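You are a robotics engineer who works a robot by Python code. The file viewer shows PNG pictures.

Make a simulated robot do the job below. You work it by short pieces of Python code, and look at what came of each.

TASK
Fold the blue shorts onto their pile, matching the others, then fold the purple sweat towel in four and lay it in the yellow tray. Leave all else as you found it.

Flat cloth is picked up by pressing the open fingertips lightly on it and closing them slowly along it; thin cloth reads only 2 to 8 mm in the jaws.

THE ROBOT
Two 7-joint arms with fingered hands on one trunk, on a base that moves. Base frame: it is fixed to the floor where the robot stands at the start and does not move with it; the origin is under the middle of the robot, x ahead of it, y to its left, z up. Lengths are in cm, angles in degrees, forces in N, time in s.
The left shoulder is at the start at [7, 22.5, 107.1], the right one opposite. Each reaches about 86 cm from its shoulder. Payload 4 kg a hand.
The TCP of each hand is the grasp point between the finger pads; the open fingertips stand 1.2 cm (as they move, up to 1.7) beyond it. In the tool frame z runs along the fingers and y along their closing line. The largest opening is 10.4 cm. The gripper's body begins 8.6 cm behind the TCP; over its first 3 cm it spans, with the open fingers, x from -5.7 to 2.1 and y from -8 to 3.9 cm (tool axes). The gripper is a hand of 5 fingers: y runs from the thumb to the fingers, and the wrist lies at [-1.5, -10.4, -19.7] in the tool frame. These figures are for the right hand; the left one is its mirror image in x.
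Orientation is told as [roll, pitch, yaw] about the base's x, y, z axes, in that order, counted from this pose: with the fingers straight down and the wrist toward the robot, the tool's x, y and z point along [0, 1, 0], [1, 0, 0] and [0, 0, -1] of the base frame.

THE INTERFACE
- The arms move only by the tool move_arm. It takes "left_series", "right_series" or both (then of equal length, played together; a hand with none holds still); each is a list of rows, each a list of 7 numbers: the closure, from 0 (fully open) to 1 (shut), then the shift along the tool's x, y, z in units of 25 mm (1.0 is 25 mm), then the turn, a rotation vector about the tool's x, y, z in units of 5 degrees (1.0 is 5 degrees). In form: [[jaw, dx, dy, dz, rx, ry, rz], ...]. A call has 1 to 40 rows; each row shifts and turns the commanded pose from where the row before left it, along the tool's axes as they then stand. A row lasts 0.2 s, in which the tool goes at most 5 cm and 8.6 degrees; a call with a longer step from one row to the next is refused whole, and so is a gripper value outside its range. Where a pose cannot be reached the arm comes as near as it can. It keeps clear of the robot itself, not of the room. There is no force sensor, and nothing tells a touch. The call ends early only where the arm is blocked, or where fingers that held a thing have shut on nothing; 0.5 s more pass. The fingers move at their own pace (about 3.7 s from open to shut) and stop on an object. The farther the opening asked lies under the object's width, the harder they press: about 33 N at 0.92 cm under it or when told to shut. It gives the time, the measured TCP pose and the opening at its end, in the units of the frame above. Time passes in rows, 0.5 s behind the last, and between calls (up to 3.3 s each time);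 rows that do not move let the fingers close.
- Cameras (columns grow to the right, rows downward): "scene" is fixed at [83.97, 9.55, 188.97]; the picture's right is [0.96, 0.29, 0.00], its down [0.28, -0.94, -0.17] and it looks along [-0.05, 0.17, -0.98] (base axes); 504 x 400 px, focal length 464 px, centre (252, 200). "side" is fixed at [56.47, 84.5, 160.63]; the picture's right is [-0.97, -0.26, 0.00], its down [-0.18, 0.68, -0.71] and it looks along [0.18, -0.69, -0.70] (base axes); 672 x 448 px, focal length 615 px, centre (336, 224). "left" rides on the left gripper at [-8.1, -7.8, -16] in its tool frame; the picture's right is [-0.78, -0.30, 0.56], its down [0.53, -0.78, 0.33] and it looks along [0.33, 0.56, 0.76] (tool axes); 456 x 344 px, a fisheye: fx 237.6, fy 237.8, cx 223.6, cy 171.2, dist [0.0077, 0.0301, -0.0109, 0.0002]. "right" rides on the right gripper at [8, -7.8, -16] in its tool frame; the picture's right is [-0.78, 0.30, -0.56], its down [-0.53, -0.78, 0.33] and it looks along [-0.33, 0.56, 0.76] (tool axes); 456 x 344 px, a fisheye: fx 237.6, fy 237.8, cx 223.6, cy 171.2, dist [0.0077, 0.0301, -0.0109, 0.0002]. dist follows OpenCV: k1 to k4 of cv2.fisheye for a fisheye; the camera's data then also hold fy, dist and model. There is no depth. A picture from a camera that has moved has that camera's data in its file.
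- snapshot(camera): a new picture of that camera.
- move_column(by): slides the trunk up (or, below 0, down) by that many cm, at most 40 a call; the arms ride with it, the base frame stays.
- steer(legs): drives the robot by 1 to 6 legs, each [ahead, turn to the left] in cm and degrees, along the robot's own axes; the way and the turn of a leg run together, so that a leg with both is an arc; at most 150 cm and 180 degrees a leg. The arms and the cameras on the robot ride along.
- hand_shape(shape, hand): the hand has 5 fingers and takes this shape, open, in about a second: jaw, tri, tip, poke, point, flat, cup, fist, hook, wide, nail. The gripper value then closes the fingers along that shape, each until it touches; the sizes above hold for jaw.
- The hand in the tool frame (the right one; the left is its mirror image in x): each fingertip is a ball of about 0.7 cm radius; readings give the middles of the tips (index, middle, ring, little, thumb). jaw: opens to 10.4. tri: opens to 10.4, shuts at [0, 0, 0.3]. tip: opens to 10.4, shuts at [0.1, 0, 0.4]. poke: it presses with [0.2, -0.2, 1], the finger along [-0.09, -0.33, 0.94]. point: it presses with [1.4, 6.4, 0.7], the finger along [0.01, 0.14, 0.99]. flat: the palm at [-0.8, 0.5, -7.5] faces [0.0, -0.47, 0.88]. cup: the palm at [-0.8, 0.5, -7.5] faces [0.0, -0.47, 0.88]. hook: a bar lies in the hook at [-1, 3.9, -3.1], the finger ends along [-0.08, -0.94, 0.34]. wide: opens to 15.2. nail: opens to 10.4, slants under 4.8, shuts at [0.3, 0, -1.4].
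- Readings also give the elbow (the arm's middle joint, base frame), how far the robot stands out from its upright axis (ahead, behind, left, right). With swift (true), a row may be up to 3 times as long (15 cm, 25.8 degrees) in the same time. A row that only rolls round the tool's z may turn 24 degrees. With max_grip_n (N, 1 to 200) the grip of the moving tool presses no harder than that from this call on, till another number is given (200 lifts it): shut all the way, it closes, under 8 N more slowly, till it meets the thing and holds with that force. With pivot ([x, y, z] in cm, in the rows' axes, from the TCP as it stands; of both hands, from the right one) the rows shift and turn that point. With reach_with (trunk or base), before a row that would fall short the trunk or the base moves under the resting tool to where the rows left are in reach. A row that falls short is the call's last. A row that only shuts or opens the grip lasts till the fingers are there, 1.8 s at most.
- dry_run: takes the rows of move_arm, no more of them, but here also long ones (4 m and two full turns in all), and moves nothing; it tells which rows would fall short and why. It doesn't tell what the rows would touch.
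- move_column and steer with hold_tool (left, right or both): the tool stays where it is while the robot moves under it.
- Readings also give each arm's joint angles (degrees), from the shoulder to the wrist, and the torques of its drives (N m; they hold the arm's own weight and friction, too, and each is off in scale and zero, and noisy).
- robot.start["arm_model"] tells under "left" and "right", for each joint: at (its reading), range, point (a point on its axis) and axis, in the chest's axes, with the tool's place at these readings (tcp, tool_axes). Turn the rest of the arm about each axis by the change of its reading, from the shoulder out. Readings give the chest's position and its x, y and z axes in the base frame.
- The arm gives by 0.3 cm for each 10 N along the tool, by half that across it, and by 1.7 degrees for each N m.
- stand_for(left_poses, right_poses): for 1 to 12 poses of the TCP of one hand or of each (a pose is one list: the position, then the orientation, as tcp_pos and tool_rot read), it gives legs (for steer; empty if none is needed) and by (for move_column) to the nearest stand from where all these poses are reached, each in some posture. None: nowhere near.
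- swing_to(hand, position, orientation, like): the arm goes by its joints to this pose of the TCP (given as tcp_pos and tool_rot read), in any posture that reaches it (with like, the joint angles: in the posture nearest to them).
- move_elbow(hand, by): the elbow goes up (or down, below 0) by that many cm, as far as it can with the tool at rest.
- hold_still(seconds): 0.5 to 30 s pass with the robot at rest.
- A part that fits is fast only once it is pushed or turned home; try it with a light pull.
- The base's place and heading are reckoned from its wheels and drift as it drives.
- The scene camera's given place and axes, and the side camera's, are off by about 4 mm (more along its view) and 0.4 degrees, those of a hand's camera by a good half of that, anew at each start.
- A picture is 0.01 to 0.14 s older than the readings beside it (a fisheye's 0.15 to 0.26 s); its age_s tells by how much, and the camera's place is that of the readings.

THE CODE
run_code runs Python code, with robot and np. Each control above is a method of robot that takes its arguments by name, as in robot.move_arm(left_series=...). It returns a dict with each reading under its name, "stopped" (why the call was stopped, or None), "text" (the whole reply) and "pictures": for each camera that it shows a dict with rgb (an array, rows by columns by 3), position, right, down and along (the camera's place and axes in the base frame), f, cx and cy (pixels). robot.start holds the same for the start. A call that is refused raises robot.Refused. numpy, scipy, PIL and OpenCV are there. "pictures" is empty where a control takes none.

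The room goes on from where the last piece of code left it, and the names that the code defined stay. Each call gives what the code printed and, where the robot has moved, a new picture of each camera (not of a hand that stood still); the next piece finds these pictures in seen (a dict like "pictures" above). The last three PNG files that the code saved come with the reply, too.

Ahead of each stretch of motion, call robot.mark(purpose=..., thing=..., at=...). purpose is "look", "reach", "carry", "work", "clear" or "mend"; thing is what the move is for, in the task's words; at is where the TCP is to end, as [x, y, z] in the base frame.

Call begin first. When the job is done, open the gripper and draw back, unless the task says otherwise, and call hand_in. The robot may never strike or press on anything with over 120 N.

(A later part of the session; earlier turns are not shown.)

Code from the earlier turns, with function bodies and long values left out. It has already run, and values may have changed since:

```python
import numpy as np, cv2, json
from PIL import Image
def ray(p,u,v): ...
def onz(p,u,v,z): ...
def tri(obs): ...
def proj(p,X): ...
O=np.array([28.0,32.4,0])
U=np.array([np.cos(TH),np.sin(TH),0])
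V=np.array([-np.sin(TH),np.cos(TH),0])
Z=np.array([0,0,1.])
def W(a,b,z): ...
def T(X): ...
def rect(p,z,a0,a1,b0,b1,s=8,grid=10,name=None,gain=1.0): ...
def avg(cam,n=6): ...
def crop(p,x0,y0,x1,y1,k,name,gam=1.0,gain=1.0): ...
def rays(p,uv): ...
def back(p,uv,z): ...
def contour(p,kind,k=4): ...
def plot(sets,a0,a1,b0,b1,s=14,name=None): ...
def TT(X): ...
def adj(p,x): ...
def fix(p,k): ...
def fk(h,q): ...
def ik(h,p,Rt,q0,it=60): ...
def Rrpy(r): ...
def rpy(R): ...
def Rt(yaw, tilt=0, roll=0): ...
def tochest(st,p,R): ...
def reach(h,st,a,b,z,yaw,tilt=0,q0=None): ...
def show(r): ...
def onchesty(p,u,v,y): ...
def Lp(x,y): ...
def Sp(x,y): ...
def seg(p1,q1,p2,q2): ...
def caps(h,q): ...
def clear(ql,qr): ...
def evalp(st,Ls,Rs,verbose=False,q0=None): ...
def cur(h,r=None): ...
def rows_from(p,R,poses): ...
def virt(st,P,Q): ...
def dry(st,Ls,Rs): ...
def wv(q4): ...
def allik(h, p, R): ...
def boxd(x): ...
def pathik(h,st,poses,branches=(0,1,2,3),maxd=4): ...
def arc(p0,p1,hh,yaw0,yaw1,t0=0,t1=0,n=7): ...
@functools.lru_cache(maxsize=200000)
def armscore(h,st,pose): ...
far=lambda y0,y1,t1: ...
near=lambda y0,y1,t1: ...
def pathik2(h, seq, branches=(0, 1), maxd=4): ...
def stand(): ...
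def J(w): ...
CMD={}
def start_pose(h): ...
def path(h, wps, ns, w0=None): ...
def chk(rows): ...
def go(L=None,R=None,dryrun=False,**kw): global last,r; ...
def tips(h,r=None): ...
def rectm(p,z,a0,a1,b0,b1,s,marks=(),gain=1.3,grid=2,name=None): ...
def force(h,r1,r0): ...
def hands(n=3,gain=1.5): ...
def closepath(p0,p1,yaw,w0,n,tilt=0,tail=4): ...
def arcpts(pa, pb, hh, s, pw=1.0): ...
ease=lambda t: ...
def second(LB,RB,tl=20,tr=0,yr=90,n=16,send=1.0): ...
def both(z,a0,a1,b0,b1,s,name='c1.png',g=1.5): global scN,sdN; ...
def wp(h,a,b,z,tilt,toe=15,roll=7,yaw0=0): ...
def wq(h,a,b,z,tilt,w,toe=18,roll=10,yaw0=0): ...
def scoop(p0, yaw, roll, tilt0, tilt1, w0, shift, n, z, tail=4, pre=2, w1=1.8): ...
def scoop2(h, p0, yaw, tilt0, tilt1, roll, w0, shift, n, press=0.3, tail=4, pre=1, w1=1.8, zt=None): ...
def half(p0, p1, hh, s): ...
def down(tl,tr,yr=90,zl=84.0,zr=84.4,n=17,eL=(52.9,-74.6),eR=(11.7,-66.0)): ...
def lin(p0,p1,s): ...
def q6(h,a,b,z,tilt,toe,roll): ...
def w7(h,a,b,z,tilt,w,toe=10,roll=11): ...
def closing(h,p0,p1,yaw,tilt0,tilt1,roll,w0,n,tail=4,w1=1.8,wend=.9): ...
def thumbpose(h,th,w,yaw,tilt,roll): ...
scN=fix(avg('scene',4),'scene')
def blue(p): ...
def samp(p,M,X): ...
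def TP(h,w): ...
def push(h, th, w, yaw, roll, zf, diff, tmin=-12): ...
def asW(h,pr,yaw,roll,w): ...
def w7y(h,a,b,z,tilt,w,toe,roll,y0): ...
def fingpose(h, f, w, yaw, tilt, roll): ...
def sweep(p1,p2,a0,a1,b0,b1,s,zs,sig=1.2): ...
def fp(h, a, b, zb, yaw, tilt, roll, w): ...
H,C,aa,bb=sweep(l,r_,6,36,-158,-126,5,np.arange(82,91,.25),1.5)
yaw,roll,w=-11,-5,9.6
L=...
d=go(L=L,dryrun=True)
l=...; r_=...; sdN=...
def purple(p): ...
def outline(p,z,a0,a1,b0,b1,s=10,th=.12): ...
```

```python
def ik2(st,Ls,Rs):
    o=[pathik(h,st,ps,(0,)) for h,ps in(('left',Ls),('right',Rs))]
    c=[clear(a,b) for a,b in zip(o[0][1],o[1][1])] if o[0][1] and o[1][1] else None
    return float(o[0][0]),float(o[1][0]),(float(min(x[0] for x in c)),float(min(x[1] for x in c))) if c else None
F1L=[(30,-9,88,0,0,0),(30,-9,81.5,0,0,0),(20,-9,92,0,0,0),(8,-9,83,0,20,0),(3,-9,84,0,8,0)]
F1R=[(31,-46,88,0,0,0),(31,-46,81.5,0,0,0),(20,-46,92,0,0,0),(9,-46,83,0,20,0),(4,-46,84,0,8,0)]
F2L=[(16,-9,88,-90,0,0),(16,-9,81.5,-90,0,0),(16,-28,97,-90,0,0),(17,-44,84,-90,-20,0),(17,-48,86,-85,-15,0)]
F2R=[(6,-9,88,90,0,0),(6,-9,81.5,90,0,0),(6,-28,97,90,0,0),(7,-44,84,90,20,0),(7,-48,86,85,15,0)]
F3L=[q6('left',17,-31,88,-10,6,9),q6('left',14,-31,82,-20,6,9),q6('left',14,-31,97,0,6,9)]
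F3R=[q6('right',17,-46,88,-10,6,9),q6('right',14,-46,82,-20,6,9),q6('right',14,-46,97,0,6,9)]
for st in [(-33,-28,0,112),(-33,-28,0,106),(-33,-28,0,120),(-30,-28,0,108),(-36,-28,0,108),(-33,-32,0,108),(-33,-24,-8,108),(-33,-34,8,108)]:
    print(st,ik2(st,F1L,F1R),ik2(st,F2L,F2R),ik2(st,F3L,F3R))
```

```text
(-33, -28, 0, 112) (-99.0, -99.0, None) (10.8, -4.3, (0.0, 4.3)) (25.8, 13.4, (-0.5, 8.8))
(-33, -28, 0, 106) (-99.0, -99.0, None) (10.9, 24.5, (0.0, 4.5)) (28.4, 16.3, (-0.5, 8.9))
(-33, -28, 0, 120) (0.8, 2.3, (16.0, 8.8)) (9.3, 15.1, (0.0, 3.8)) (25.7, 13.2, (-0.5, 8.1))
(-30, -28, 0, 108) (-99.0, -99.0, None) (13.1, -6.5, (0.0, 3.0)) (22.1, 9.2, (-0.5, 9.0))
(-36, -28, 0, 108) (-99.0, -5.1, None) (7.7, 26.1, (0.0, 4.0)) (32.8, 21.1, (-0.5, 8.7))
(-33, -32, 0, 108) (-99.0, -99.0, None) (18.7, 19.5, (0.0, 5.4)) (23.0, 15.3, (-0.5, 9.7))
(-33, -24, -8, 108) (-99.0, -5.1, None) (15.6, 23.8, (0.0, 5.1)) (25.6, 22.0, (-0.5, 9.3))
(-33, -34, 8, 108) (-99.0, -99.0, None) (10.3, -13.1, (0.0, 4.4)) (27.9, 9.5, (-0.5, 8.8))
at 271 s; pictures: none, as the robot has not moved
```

```python
F1L=[(30,-9,88,0,0,0),(30,-9,81.5,0,0,0),(20,-9,92,0,0,0),(8.5,-9,83,0,15,0),(4,-9,84,0,0,0)]
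F1R=[(31,-46,88,0,0,0),(31,-46,81.5,0,0,0),(20,-46,92,0,0,0),(9.5,-46,83,0,15,0),(5,-46,84,0,0,0)]
for st in [(-37,-28,0,112),(-37,-28,0,120),(-39,-28,0,112),(-39,-28,0,120),(-39,-32,0,112),(-39,-32,0,120),(-39,-34,0,116),(-41,-34,0,116),(-41,-28,0,112),(-43,-28,0,112),(-43,-28,0,120),(-41,-36,4,116),(-39,-28,-6,116)]:
    print(st,ik2(st,F1L,F1R),ik2(st,F2L,F2R),ik2(st,F3L,F3R))
```

```text
(-37, -28, 0, 112) (2.7, 4.7, (16.0, 10.5)) (5.9, 24.5, (0.0, 3.7)) (33.3, 21.6, (-0.5, 8.6))
(-37, -28, 0, 120) (9.9, 11.8, (16.0, 9.9)) (3.4, 21.5, (0.0, 3.1)) (33.2, 21.5, (-0.5, 7.9))
(-39, -28, 0, 112) (6.4, 8.5, (16.0, 10.2)) (1.8, 24.8, (0.0, 3.2)) (37.3, 25.9, (-0.5, 8.4))
(-39, -28, 0, 120) (13.3, 15.2, (16.0, 9.6)) (-99.0, 23.1, None) (37.2, 25.8, (-0.5, 7.7))
(-39, -32, 0, 112) (6.4, 9.9, (16.0, 9.6)) (12.0, 17.7, (0.0, 4.6)) (33.2, 26.1, (-0.5, 9.2))
(-39, -32, 0, 120) (13.3, 16.5, (16.0, 8.9)) (9.7, 15.9, (0.0, 4.0)) (33.1, 26.0, (-0.5, 8.7))
(-39, -34, 0, 116) (9.8, 13.8, (16.0, 9.0)) (15.5, 13.2, (0.0, 4.0)) (31.0, 26.0, (-0.5, 9.4))
(-41, -34, 0, 116) (13.4, 17.4, (16.0, 8.7)) (12.1, 11.8, (0.0, 3.9)) (35.2, 30.4, (-0.5, 9.2))
(-41, -28, 0, 112) (10.2, 12.3, (16.0, 9.8)) (-99.0, 23.8, None) (39.1, 30.3, (-0.5, 8.2))
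(-43, -28, 0, 112) (14.1, 16.2, (16.0, 9.4)) (-99.0, 22.5, None) (37.5, 34.8, (-0.5, 8.0))
(-43, -28, 0, 120) (20.4, 22.4, (16.0, 7.9)) (-99.0, 20.4, None) (35.4, 34.7, (-0.5, 7.4))
(-41, -36, 4, 116) (16.9, 15.5, (16.0, 9.2)) (8.3, 13.8, (0.0, 4.0)) (37.6, 27.5, (-0.5, 8.8))
(-39, -28, -6, 116) (5.2, 15.9, (16.0, 8.6)) (13.6, 16.1, (0.0, 4.4)) (31.2, 30.6, (-0.5, 9.3))
at 271 s; pictures: none, as the robot has not moved
```

```python
st=(-39,-33.5,0,120.15)
ok=True
for Ls,Rs in((F1L,F1R),(F3L,F3R)):
    t=dry(st,Ls,Rs)['text'];print(t.split('\n')[0]);ok&='every row' in t
t=dry(st,[(10,-8,92,-45,0,0)]+F2L,[(6,-30,92,45,0,0)]+F2R)['text'];print([x for x in t.split('\n') if 'fingertips' not in x])
```

```text
every row is in reach
every row is in reach
['every row is in reach']
at 271 s; pictures: scene, side
```

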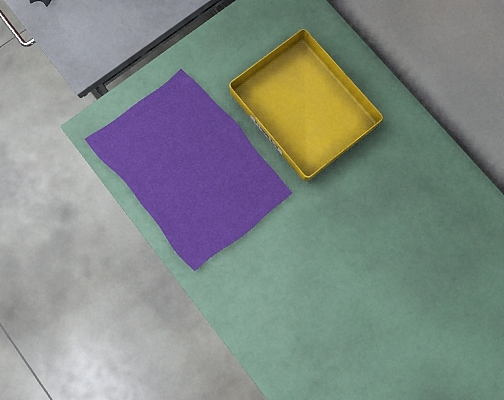

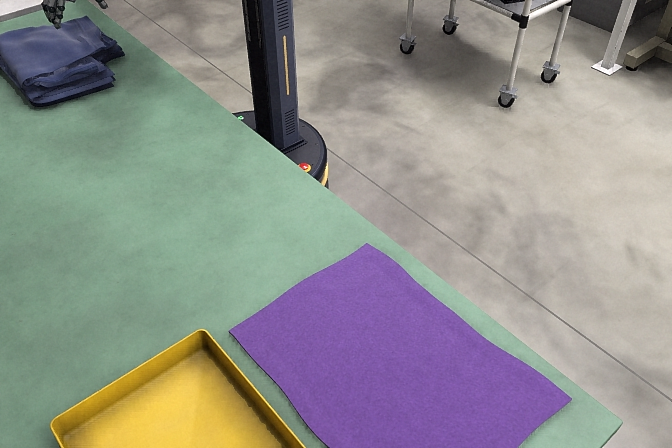

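```python
robot.mark(purpose='reach',thing='purple sweat towel',at=[float(x) for x in W(9,-21,97)])
last=r=robot.steer(legs=[[0,94.8],[110.2,0],[0,-94.1]]);CMD.clear();show(r)
l=avg('left',4);r_=avg('right',4)
i1=rect(l,80.35,-5,70,-62,6,10,grid=5,gain=1.9);i2=rect(r_,80.35,-5,70,-62,6,10,grid=5,gain=1.6)
Image.fromarray(np.hstack([i1,i2])).save('c2.png')
sdN=fix(avg('side',5),'side');crop(sdN,0,0,160,120,8,'c3.png',1.0,2.0)
```

```text
left T [ 11.39 -28.34  97.14] rot [-4.9  5.  41.6] w 9.44 q [ 70.2  49.1 -72.5 124.6  54.2 -80.2  64.4] elb [ -5.72   6.13 113.  ] tq [10.42  1.29  5.24  1.63 -0.81  0.23  0.01]
right T [  1.57 -50.41  92.06] rot [11.2 14.1 61.6] w 5.06 q [ 75.   49.8 -89.4 132.7  55.3 -73.5  81.4] elb [-10.81 -86.43 114.4 ] tq [14.19  1.21  9.7   2.29 -0.16  0.26 -0.04]
base [-37.19 -38.23] -3.6 chest [-37.11 -38.44 120.22] t 284.7 stopped None
at 285 s; pictures: scene, right, left, side, c2.png, c3.png
```

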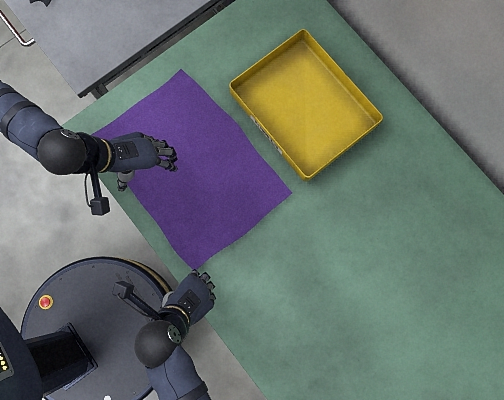

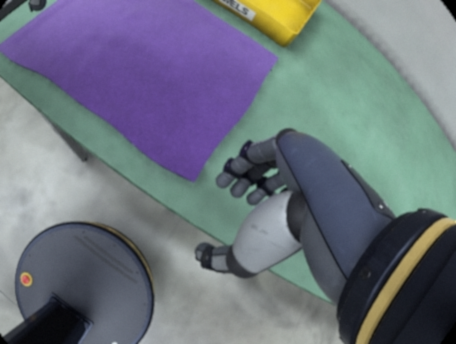

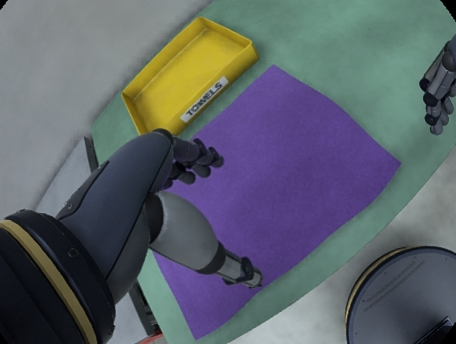

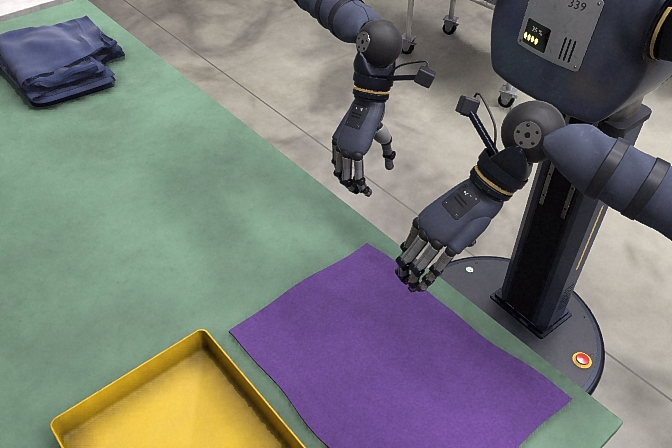

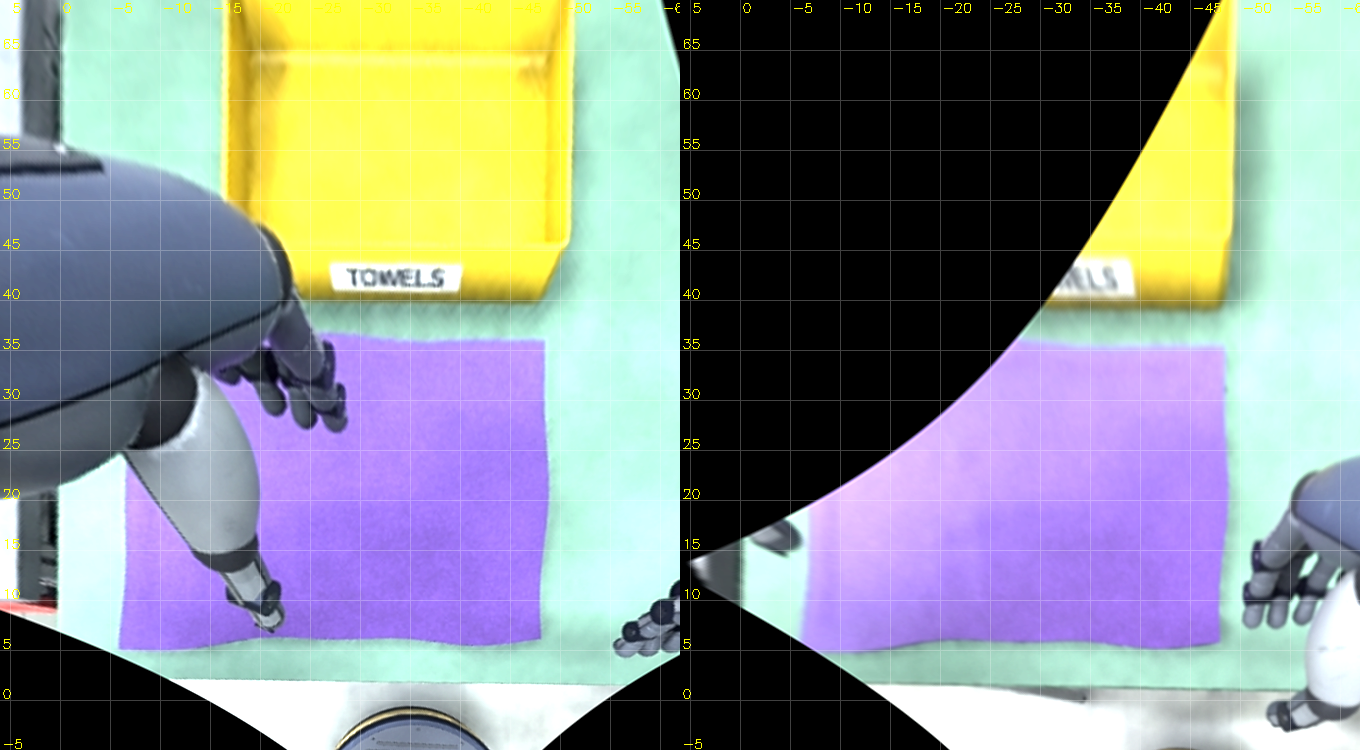

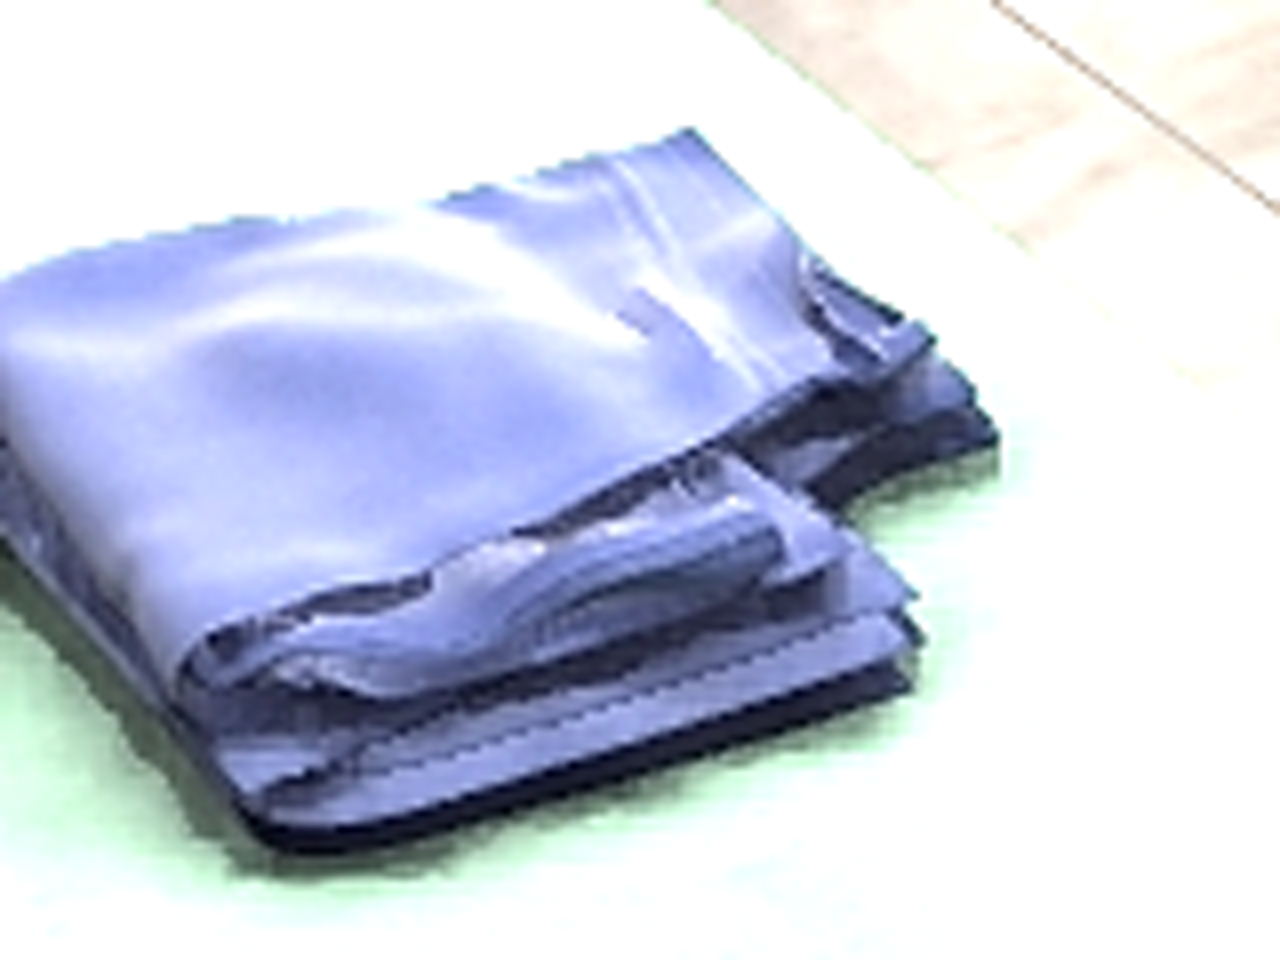

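```python
st=stand();print(st)
def sh(P,da,db=0): return [(p[0]+da,p[1]+db)+tuple(p[2:]) for p in P]
print(ik2(st,sh(F1L,1),sh(F1R,1)),ik2(st,sh(F2L,1),sh(F2R,1)),ik2(st,sh(F3L,1),sh(F3R,1)))
# mirror: right-to-left fold, right hand far, left hand near
G2R=[(17,-46,88,90,0,0),(17,-46,81.5,90,0,0),(17,-28,97,90,0,0),(18,-11,84,90,-20,0),(18,-7,86,85,-15,0)]
G2L=[(7,-46,88,-90,0,0),(7,-46,81.5,-90,0,0),(7,-28,97,-90,0,0),(7,-11,84,-90,20,0),(7,-7,86,-85,15,0)]
print(ik2(st,G2L,G2R))
for s2 in [(st[0],st[1],hd,st[3]) for hd in (0,4,8,12)]:
    print(s2,ik2(s2,sh(F1L,1),sh(F1R,1)),ik2(s2,sh(F2L,1),sh(F2R,1)),ik2(s2,sh(F3L,1),sh(F3R,1)))
t=dry(None,sh(F1L,1),sh(F1R,1))['text'];print([x for x in t.split('\n') if 'fingertips' not in x])
t=dry(None,[(10,-8,92,-45,0,0)]+sh(F2L,1),[(6,-30,92,45,0,0)]+sh(F2R,1))['text'];print([x for x in t.split('\n') if 'fingertips' not in x])
```

```text
(-37.10671608245618, -38.44283836524025, -3.2227176133712874, 120.22)
(12.5, 21.8, (16.0, 7.2)) (29.3, -98.9, (0.0, 1.9)) (23.7, 29.4, (-0.5, 9.3))
(16.6, -99.0, None)
(-37.10671608245618, -38.44283836524025, 0, 120.22) (14.3, 19.4, (16.0, 7.9)) (24.0, 3.1, (0.0, 2.2)) (26.5, 26.5, (-0.5, 9.8))
(-37.10671608245618, -38.44283836524025, 4, 120.22) (16.7, 16.5, (16.0, 8.8)) (17.2, 9.2, (0.0, 3.0)) (30.1, 22.9, (-0.5, 9.2))
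(-37.10671608245618, -38.44283836524025, 8, 120.22) (19.3, 13.7, (16.0, 9.5)) (10.1, 15.0, (0.0, 4.0)) (33.8, 19.5, (-0.5, 8.4))
(-37.10671608245618, -38.44283836524025, 12, 120.22) (22.1, 10.9, (16.0, 7.9)) (2.2, 20.7, (0.0, 2.9)) (37.6, 16.2, (-0.5, 7.6))
['every row is in reach']
["right hand would fall short: row 2, 3 (row 2: the arm would meet the robot's body; short by 0.9 cm and 2.0 degrees; another posture of the arm reaches the last pose; with reach_with the robot looks for a place from which the rows are in reach)"]
at 285 s; pictures: scene, side
```

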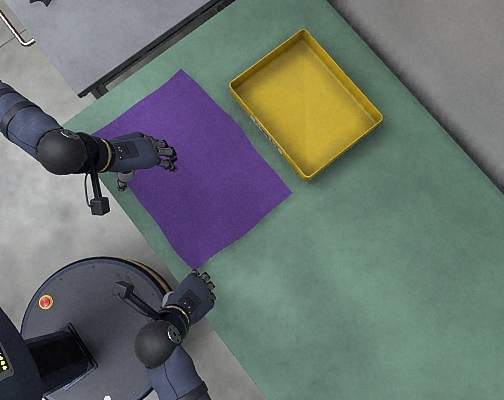

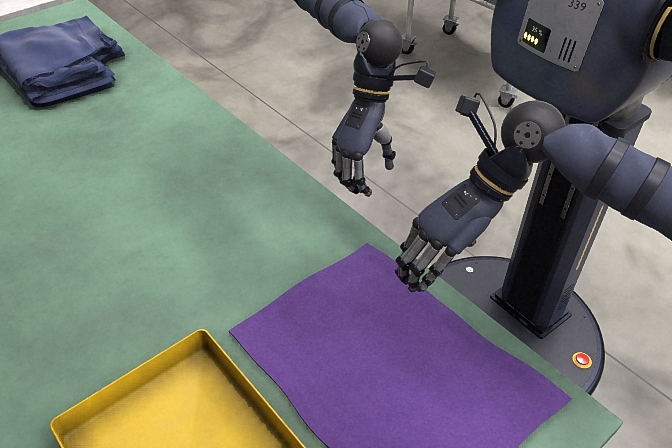

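```python
robot.mark(purpose='reach',thing='purple sweat towel',at=[float(x) for x in W(31,-9,86)])
last=r=robot.steer(legs=[[0,9.5]]);CMD.clear();show(r)
L=path('left',[(30.0,-9.6,87,0,2,3.8,-2)],[14])
R=path('right',[(31.0,-44.8,87,0,2,3.8,2)],[14])
d=go(L=L,R=R,dryrun=True)
if 'every row' in d['text']:
    go(L=L,R=R)
    l=avg('left',4);r_=avg('right',4)
    i1=rect(l,80.35,15,48,-25,3,22,grid=5,gain=1.7);i2=rect(r_,80.35,15,48,-56,-28,22,grid=5,gain=1.5)
    Image.fromarray(np.hstack([i1,i2])).save('c2.png')
```

```text
left T [  9.07 -20.41  97.18] rot [-5.   5.  51.1] w 9.44 q [ 70.2  49.2 -72.5 124.6  54.3 -80.2  64.3] elb [-13.38  10.67 113.  ] tq [10.74  1.42  5.23  1.37 -0.74  0.34 -0.01]
right T [  3.   -43.83  92.11] rot [11.1 14.  71.1] w 5.06 q [ 75.   49.8 -89.3 132.7  55.3 -73.6  81.4] elb [ -3.22 -81.4  114.4 ] tq [13.99  1.43  9.48  1.96 -0.22  0.16 -0.02]
base [-36.87 -38.46] 6.3 chest [-37.13 -38.35 120.23] t 286.1 stopped None
left (14, np.float64(1.83), np.float64(0.61))
right (14, np.float64(2.03), np.float64(1.69))
every row is in reach
left (14, np.float64(1.83), np.float64(0.61))
right (14, np.float64(2.03), np.float64(1.69))
left err [ 0.06 -0.01 -0.08]
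right err [ 0.1   0.02 -0.04]
left T [30.06 -9.61 86.92] rot [-2.  -1.9 55.3] w 3.72 q [ 66.   36.4 -74.3  72.5  51.  -50.9  36.9] elb [ -9.09   5.37 109.5 ] tq [14.49  1.49  5.21  2.18 -0.48  0.52 -0.03]
right T [ 31.1  -44.78  86.96] rot [ 2.1 -1.9 55. ] w 3.78 q [ 73.8  30.1 -89.7  80.6  41.1 -60.9  71.3] elb [  2.11 -71.72 112.  ] tq [20.3   1.07 10.56  1.56 -0.48  0.29  0.05]
base [-36.87 -38.46] 6.3 chest [-37.09 -38.4  120.27] t 290.1 stopped None
["left joints allow a turn about the tool's z of: [70.0, -100.0]", "right joints allow a turn about the tool's z of: [90.0, -100.0]"]
at 290 s; pictures: scene, right, left, side, c2.png
```

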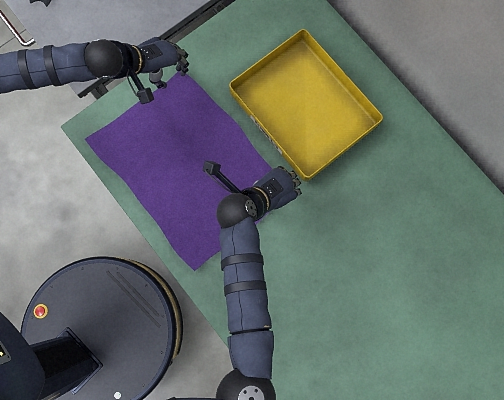

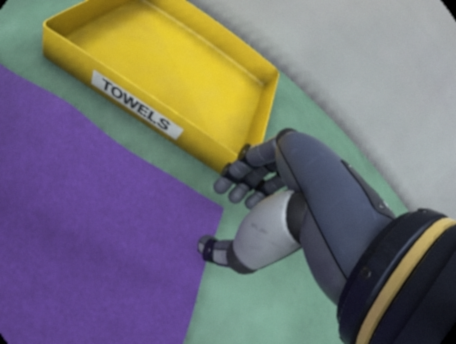

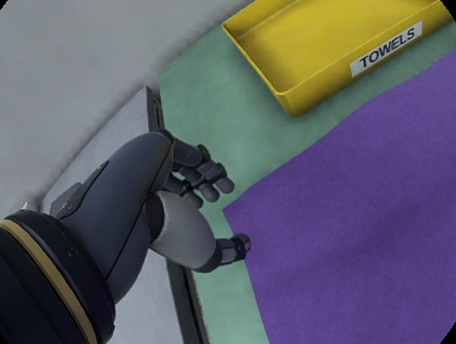

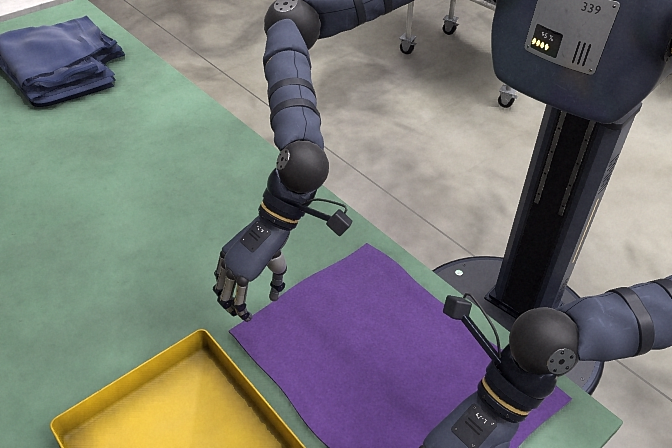

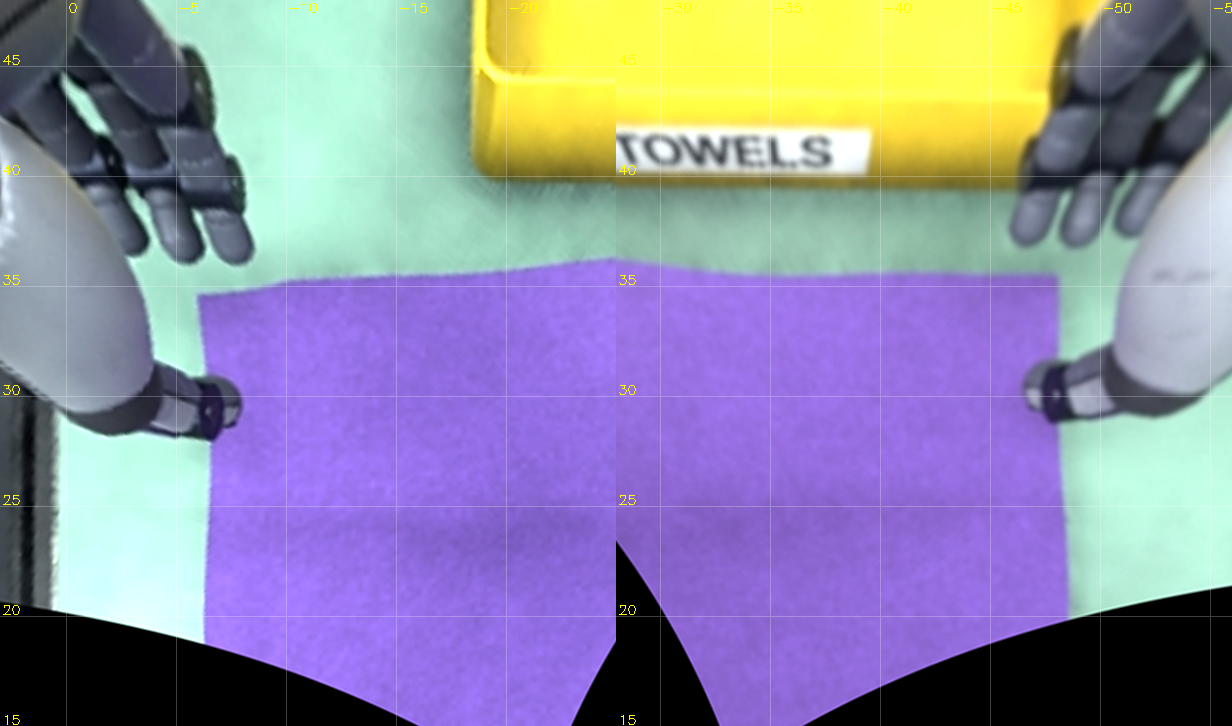

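```python
r0=last
cfg={'left':((29.1,-9.0),0,-2),'right':((29.7,-45.2),0,2)}
PP={}
for h,(th,yaw,roll) in cfg.items():
    wps=[asW(h,push(h,th,3.8,yaw,roll,z,.03),yaw,roll,3.8) for z in(82.5,80.6,79.97)]
    PP[h]=[(p,q,J(3.8)) for p,q,j in path(h,wps,[3,3,3])];print(np.round(wps[-1],2))
L,R=PP['left'],PP['right']
robot.mark(purpose='reach',thing='purple sweat towel',at=[float(x) for x in R[-1][0]])
go(L=L,R=R)
for h in['left','right']: print(h,np.round(tips(h),2),np.round(force(h,last,r0),1))
l,r_=hands()
```

```text
[31.81 -8.99 81.05  0.    1.3   3.8  -2.  ]
[ 32.41 -45.21  81.05   0.     1.3    3.8    2.  ]
left (9, np.float64(1.61), np.float64(0.23))
right (9, np.float64(1.5), np.float64(0.23))
left err [ 0.02 -0.02  0.39]
right err [0.05 0.01 0.44]
left T [31.84 -9.01 81.44] rot [-1.8 -1.6 55.2] w 4.0 q [ 62.9  30.4 -74.5  59.3  52.1 -43.6  30.8] elb [ -7.95   2.5  107.2 ] tq [12.53  1.27  3.06  1.76 -0.01  0.05 -0.09]
right T [ 32.46 -45.2   81.49] rot [ 2.1 -1.2 55. ] w 3.85 q [ 70.   26.4 -91.8  70.5  40.1 -53.4  70.1] elb [  2.1  -69.78 109.7 ] tq [16.49 -0.02  6.58  1.34  0.15  0.06 -0.04]
base [-36.87 -38.46] 6.3 chest [-37.26 -38.44 120.17] t 292.3 stopped None
["left joints allow a turn about the tool's z of: [50.0, -80.0]", "right joints allow a turn about the tool's z of: [70.0, -30.0]"]
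left [[34.52 -9.74 81.21]
 [34.46 -7.98 81.03]
 [34.58 -6.21 81.42]
 [34.67 -4.62 82.58]
 [29.3  -9.06 81.1 ]] [0.9 0.2 3.2]
right [[ 35.01 -44.62  81.18]
 [ 35.04 -46.31  81.11]
 [ 35.04 -47.91  81.51]
 [ 35.32 -49.61  82.61]
 [ 29.82 -45.2   81.09]] [-0.9 -1.4  8.2]
at 292 s; pictures: scene, right, left, side, hands.png
```

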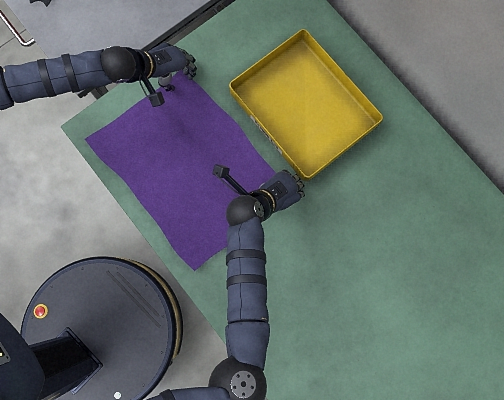

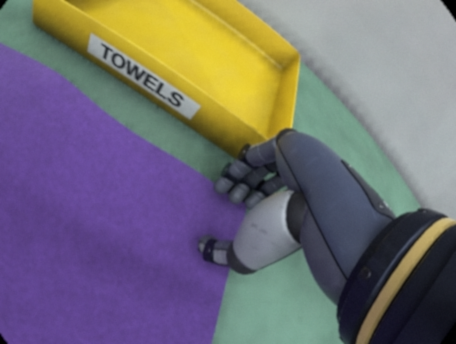

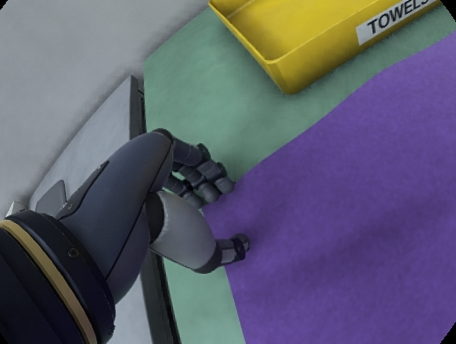

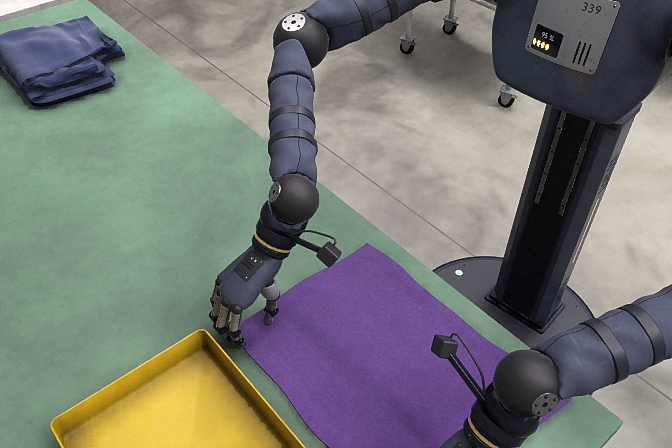

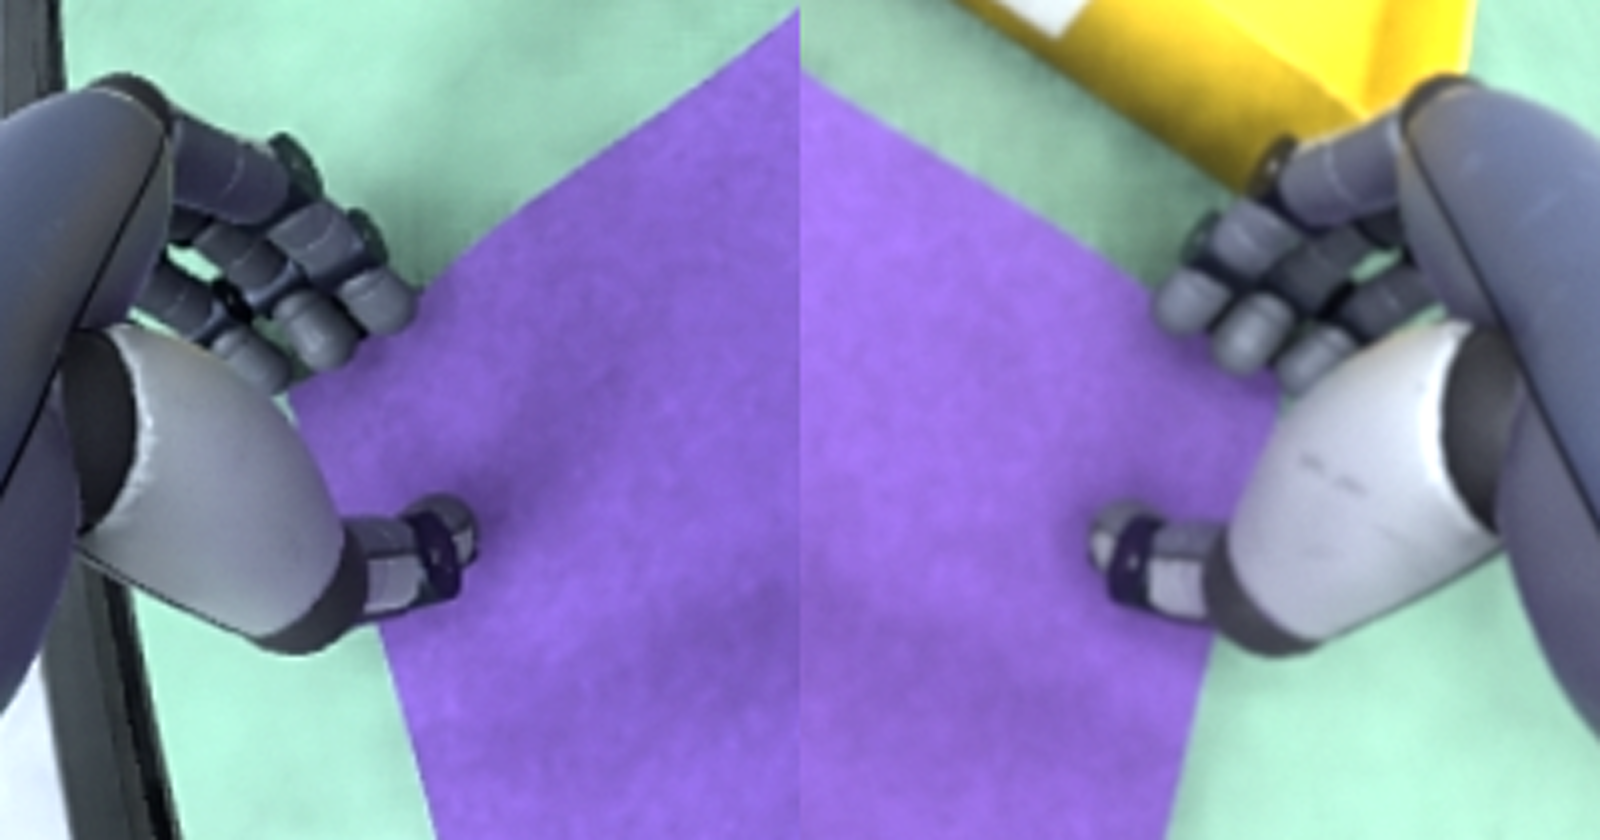

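```python
L=closing('left',(31.81,-9.0,81.08),(30.5,-9.0,81.15),0,1,0,-2,3.8,7,tail=4,w1=1.5,wend=.4)
R=closing('right',(32.41,-45.2,81.12),(31.1,-45.2,81.2),0,1,0,2,3.8,7,tail=4,w1=1.5,wend=.4)
for k,z in enumerate([82,83.2,84.6,86]):
    dz=z-81.4
    L.append((W(30.5-.8*dz,-9.0,z),Rt(0,0,-2),1.));R.append((W(31.1-.8*dz,-45.2,z),Rt(0,0,2),1.))
robot.mark(purpose='work',thing='purple sweat towel',at=[float(x) for x in R[-1][0]])
go(L=L,R=R)
for h in['left','right']: print(h,last[h+'_fingertips'])
l,r_=hands()
both(80.35,-3,45,-58,4,11,'c1.png',g=1.3)
crop(sdN,200,220,600,448,3,'c3.png',1.0,1.4)
```

```text
left (15, np.float64(1.79), np.float64(0.4))
right (15, np.float64(1.79), np.float64(0.4))
left err [-0.08  0.05  0.  ]
right err [ 0.   -0.08  0.05]
left T [26.74 -8.95 86.  ] rot [-2.  -0.1 55.1] w 0.51 q [ 64.3  41.1 -74.9  79.8  50.6 -52.5  39.5] elb [-11.1    7.39 109.3 ] tq [14.19  2.11  5.74  1.47 -0.48  0.35 -0.07]
right T [ 27.42 -45.28  86.05] rot [ 2.  -0.1 55. ] w 0.22 q [ 73.6  33.5 -91.7  88.6  40.5 -63.5  75.6] elb [  1.34 -73.6  112.1 ] tq [19.65  0.61 10.82  1.42 -0.39  0.14 -0.04]
base [-36.87 -38.46] 6.3 chest [-37.12 -38.42 120.18] t 295.8 stopped None
["left joints allow a turn about the tool's z of: [80.0, -110.0]", "right joints allow a turn about the tool's z of: [110.0, -120.0]"]
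left [[-0.52, 1.3, 0.36], [1.06, 0.78, 0.21], [2.72, 0.53, 0.01], [4.25, 0.69, -1.19], [-0.17, -0.4, -0.03]]
right [[0.77, 0.96, 0.34], [-1.19, 0.7, 0.24], [-2.78, 0.27, 0.11], [-4.31, 0.5, -1.18], [0.02, -0.26, 0.03]]
at 296 s; pictures: scene, right, left, side, hands.png, c1.png, c3.png
```

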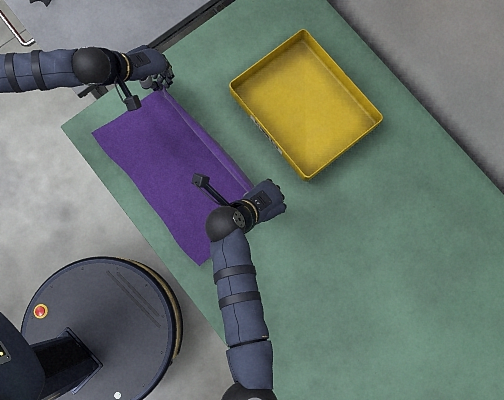

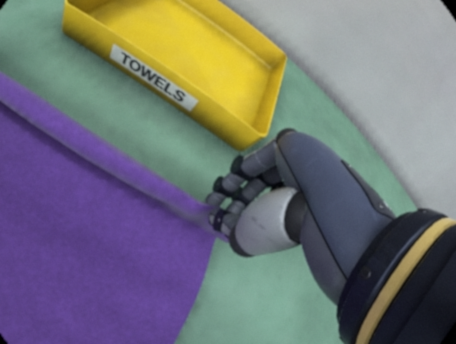

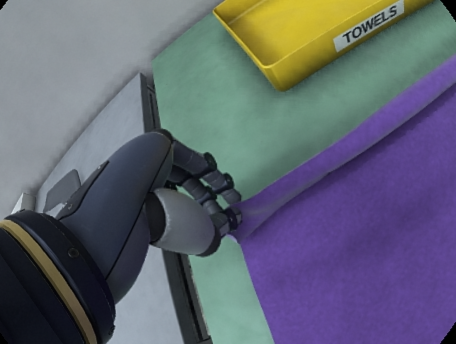

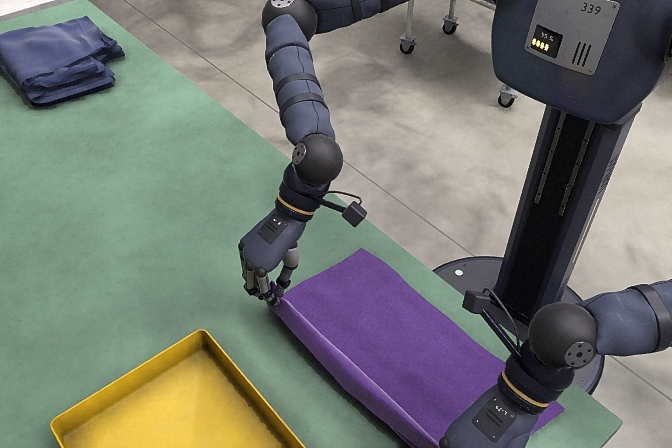

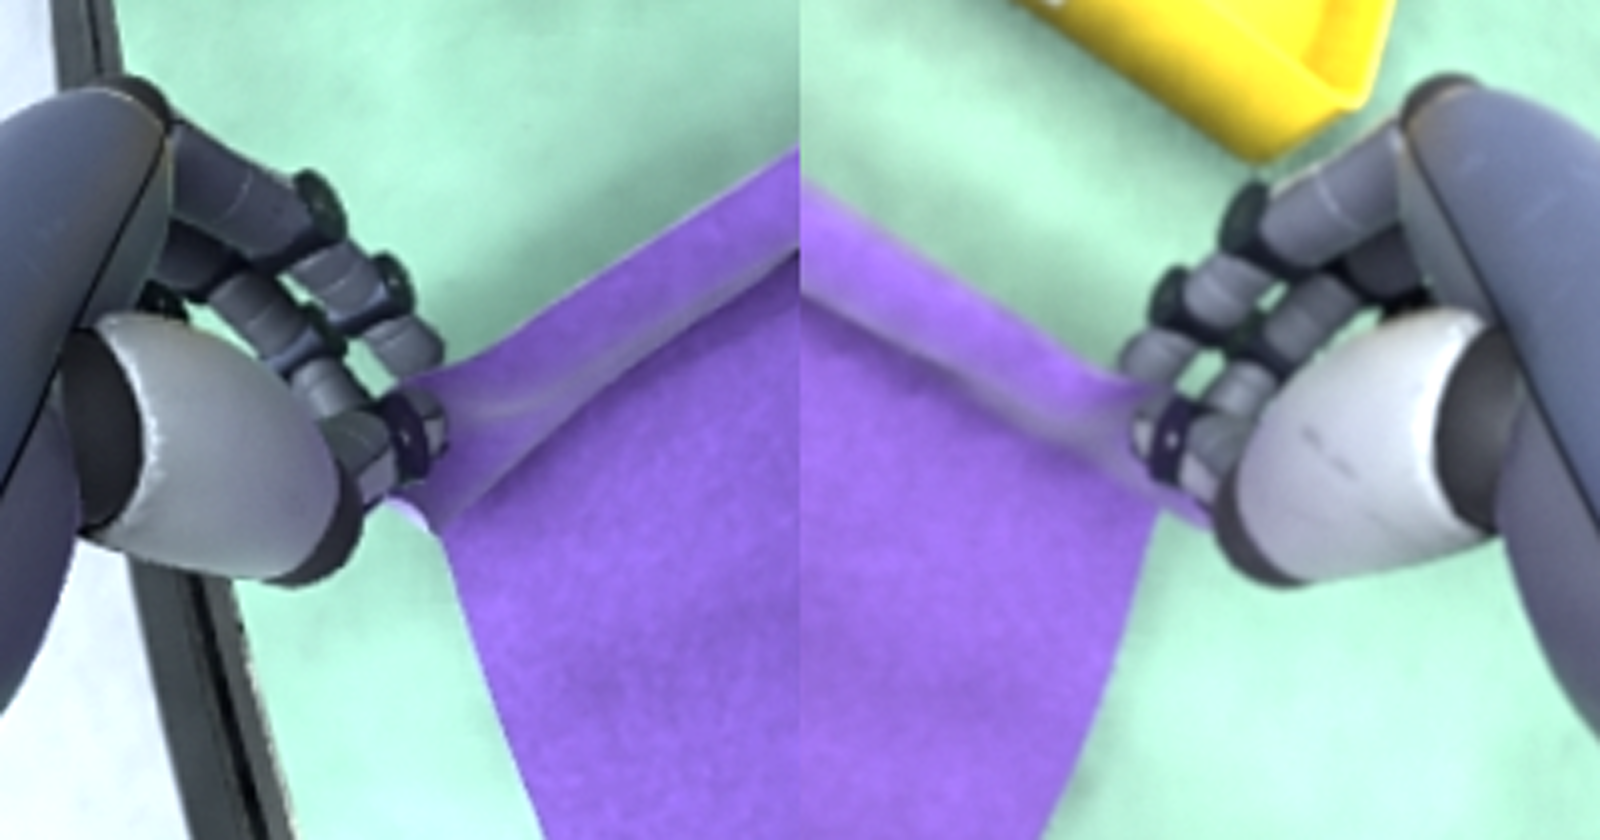

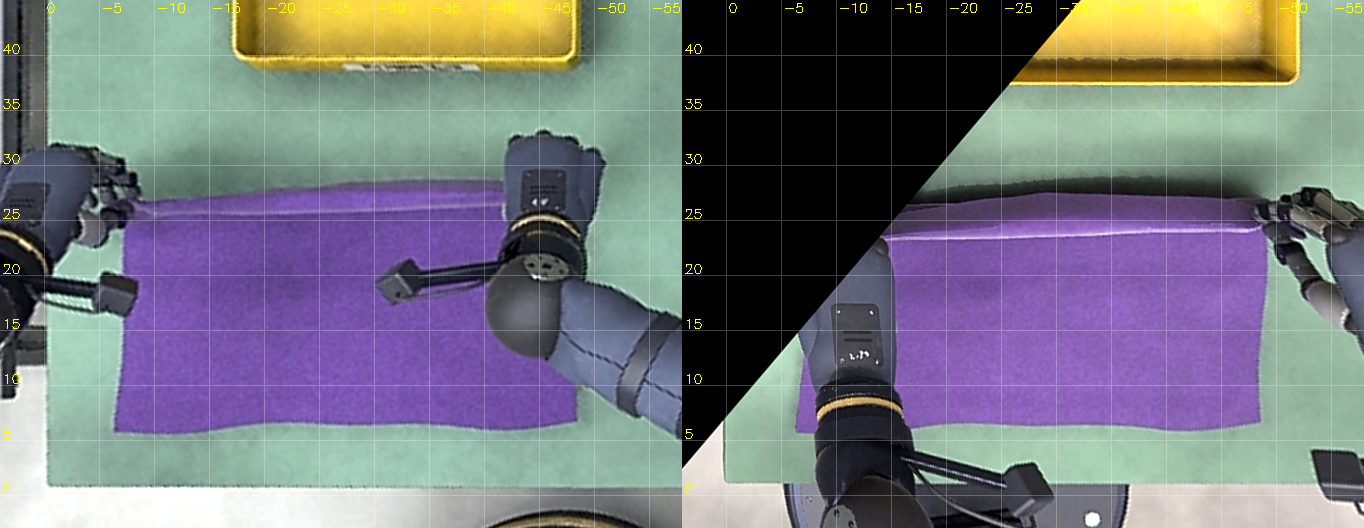

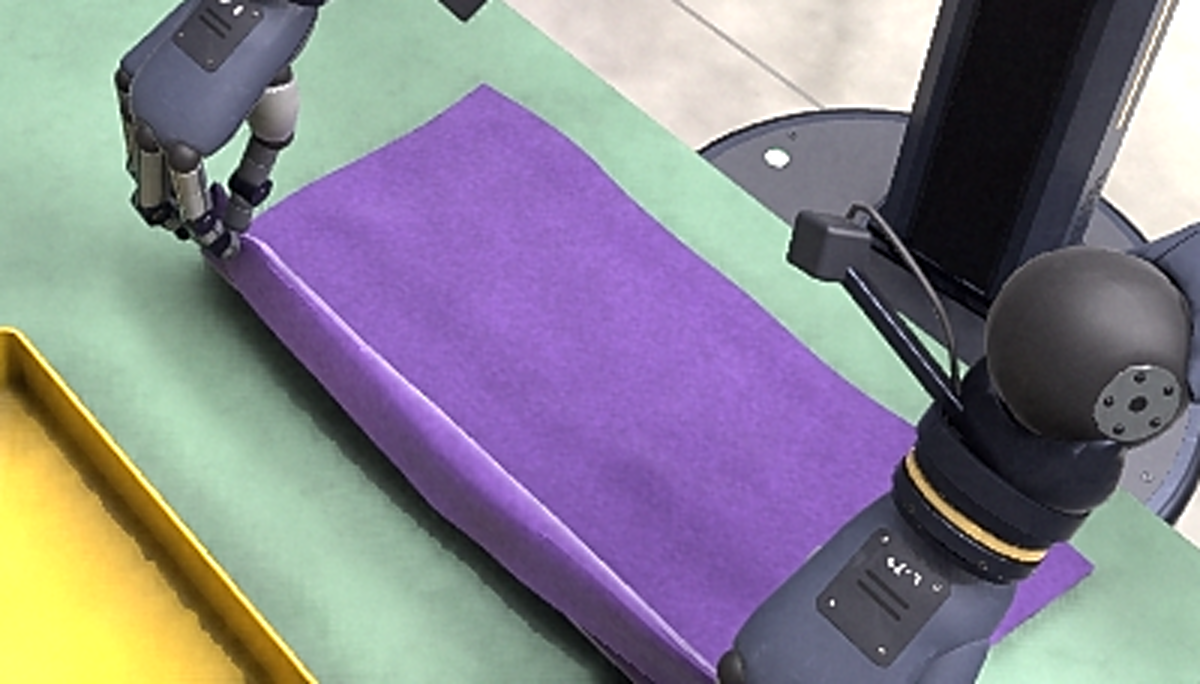

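```python
L=path('left',[(22.3,-8.9,91.3,0,4,0,-2),(16,-8.8,88.6,0,14,0,-2),(9.8,-8.7,83.0,0,22,0,-2)],[5,5,7])
R=path('right',[(22.5,-45.1,91.3,0,4,0,2),(15.8,-45.0,88.6,0,14,0,2),(9.4,-45.0,83.0,0,22,0,2)],[5,5,7])
d=go(L=L,R=R,dryrun=True)
if 'every row' in d['text']:
    robot.mark(purpose='work',thing='purple sweat towel',at=[float(x) for x in R[-1][0]])
    go(L=L,R=R)
    l,r_=hands()
    both(80.5,-3,35,-58,4,12,'c1.png',g=1.3)
    crop(sdN,240,200,620,448,3,'c3.png',1.0,1.4)
```

```text
left (17, np.float64(1.9), np.float64(2.0))
right (17, np.float64(1.94), np.float64(2.0))
every row is in reach
left (17, np.float64(1.9), np.float64(2.0))
right (17, np.float64(1.94), np.float64(2.0))
left err [-0.01  0.03 -0.07]
right err [-0.03 -0.01  0.03]
left T [ 9.79 -8.67 82.93] rot [ -2.1 -21.8  55. ] w 0.2 q [ 31.9  66.1 -70.1 120.4 -10.3 -45.2  86.2] elb [-27.28  14.9  107.8 ] tq [ 7.15  5.97  4.54  3.27 -0.85 -0.07 -0.05]
right T [  9.37 -45.01  83.03] rot [  2.3 -21.8  55. ] w 0.2 q [  57.1   39.5 -105.5  125.3  -10.7  -90.8  107.4] elb [ -3.58 -77.02 105.3 ] tq [12.35  3.88  7.58  4.57 -0.81 -0.19  0.05]
base [-36.87 -38.46] 6.3 chest [-37.08 -38.41 120.25] t 300.8 stopped None
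["left joints allow a turn about the tool's z of: [310.0, -120.0]", "right joints allow a turn about the tool's z of: [40.0, -100.0]"]
at 301 s; pictures: scene, right, left, side, hands.png, c1.png, c3.png
```

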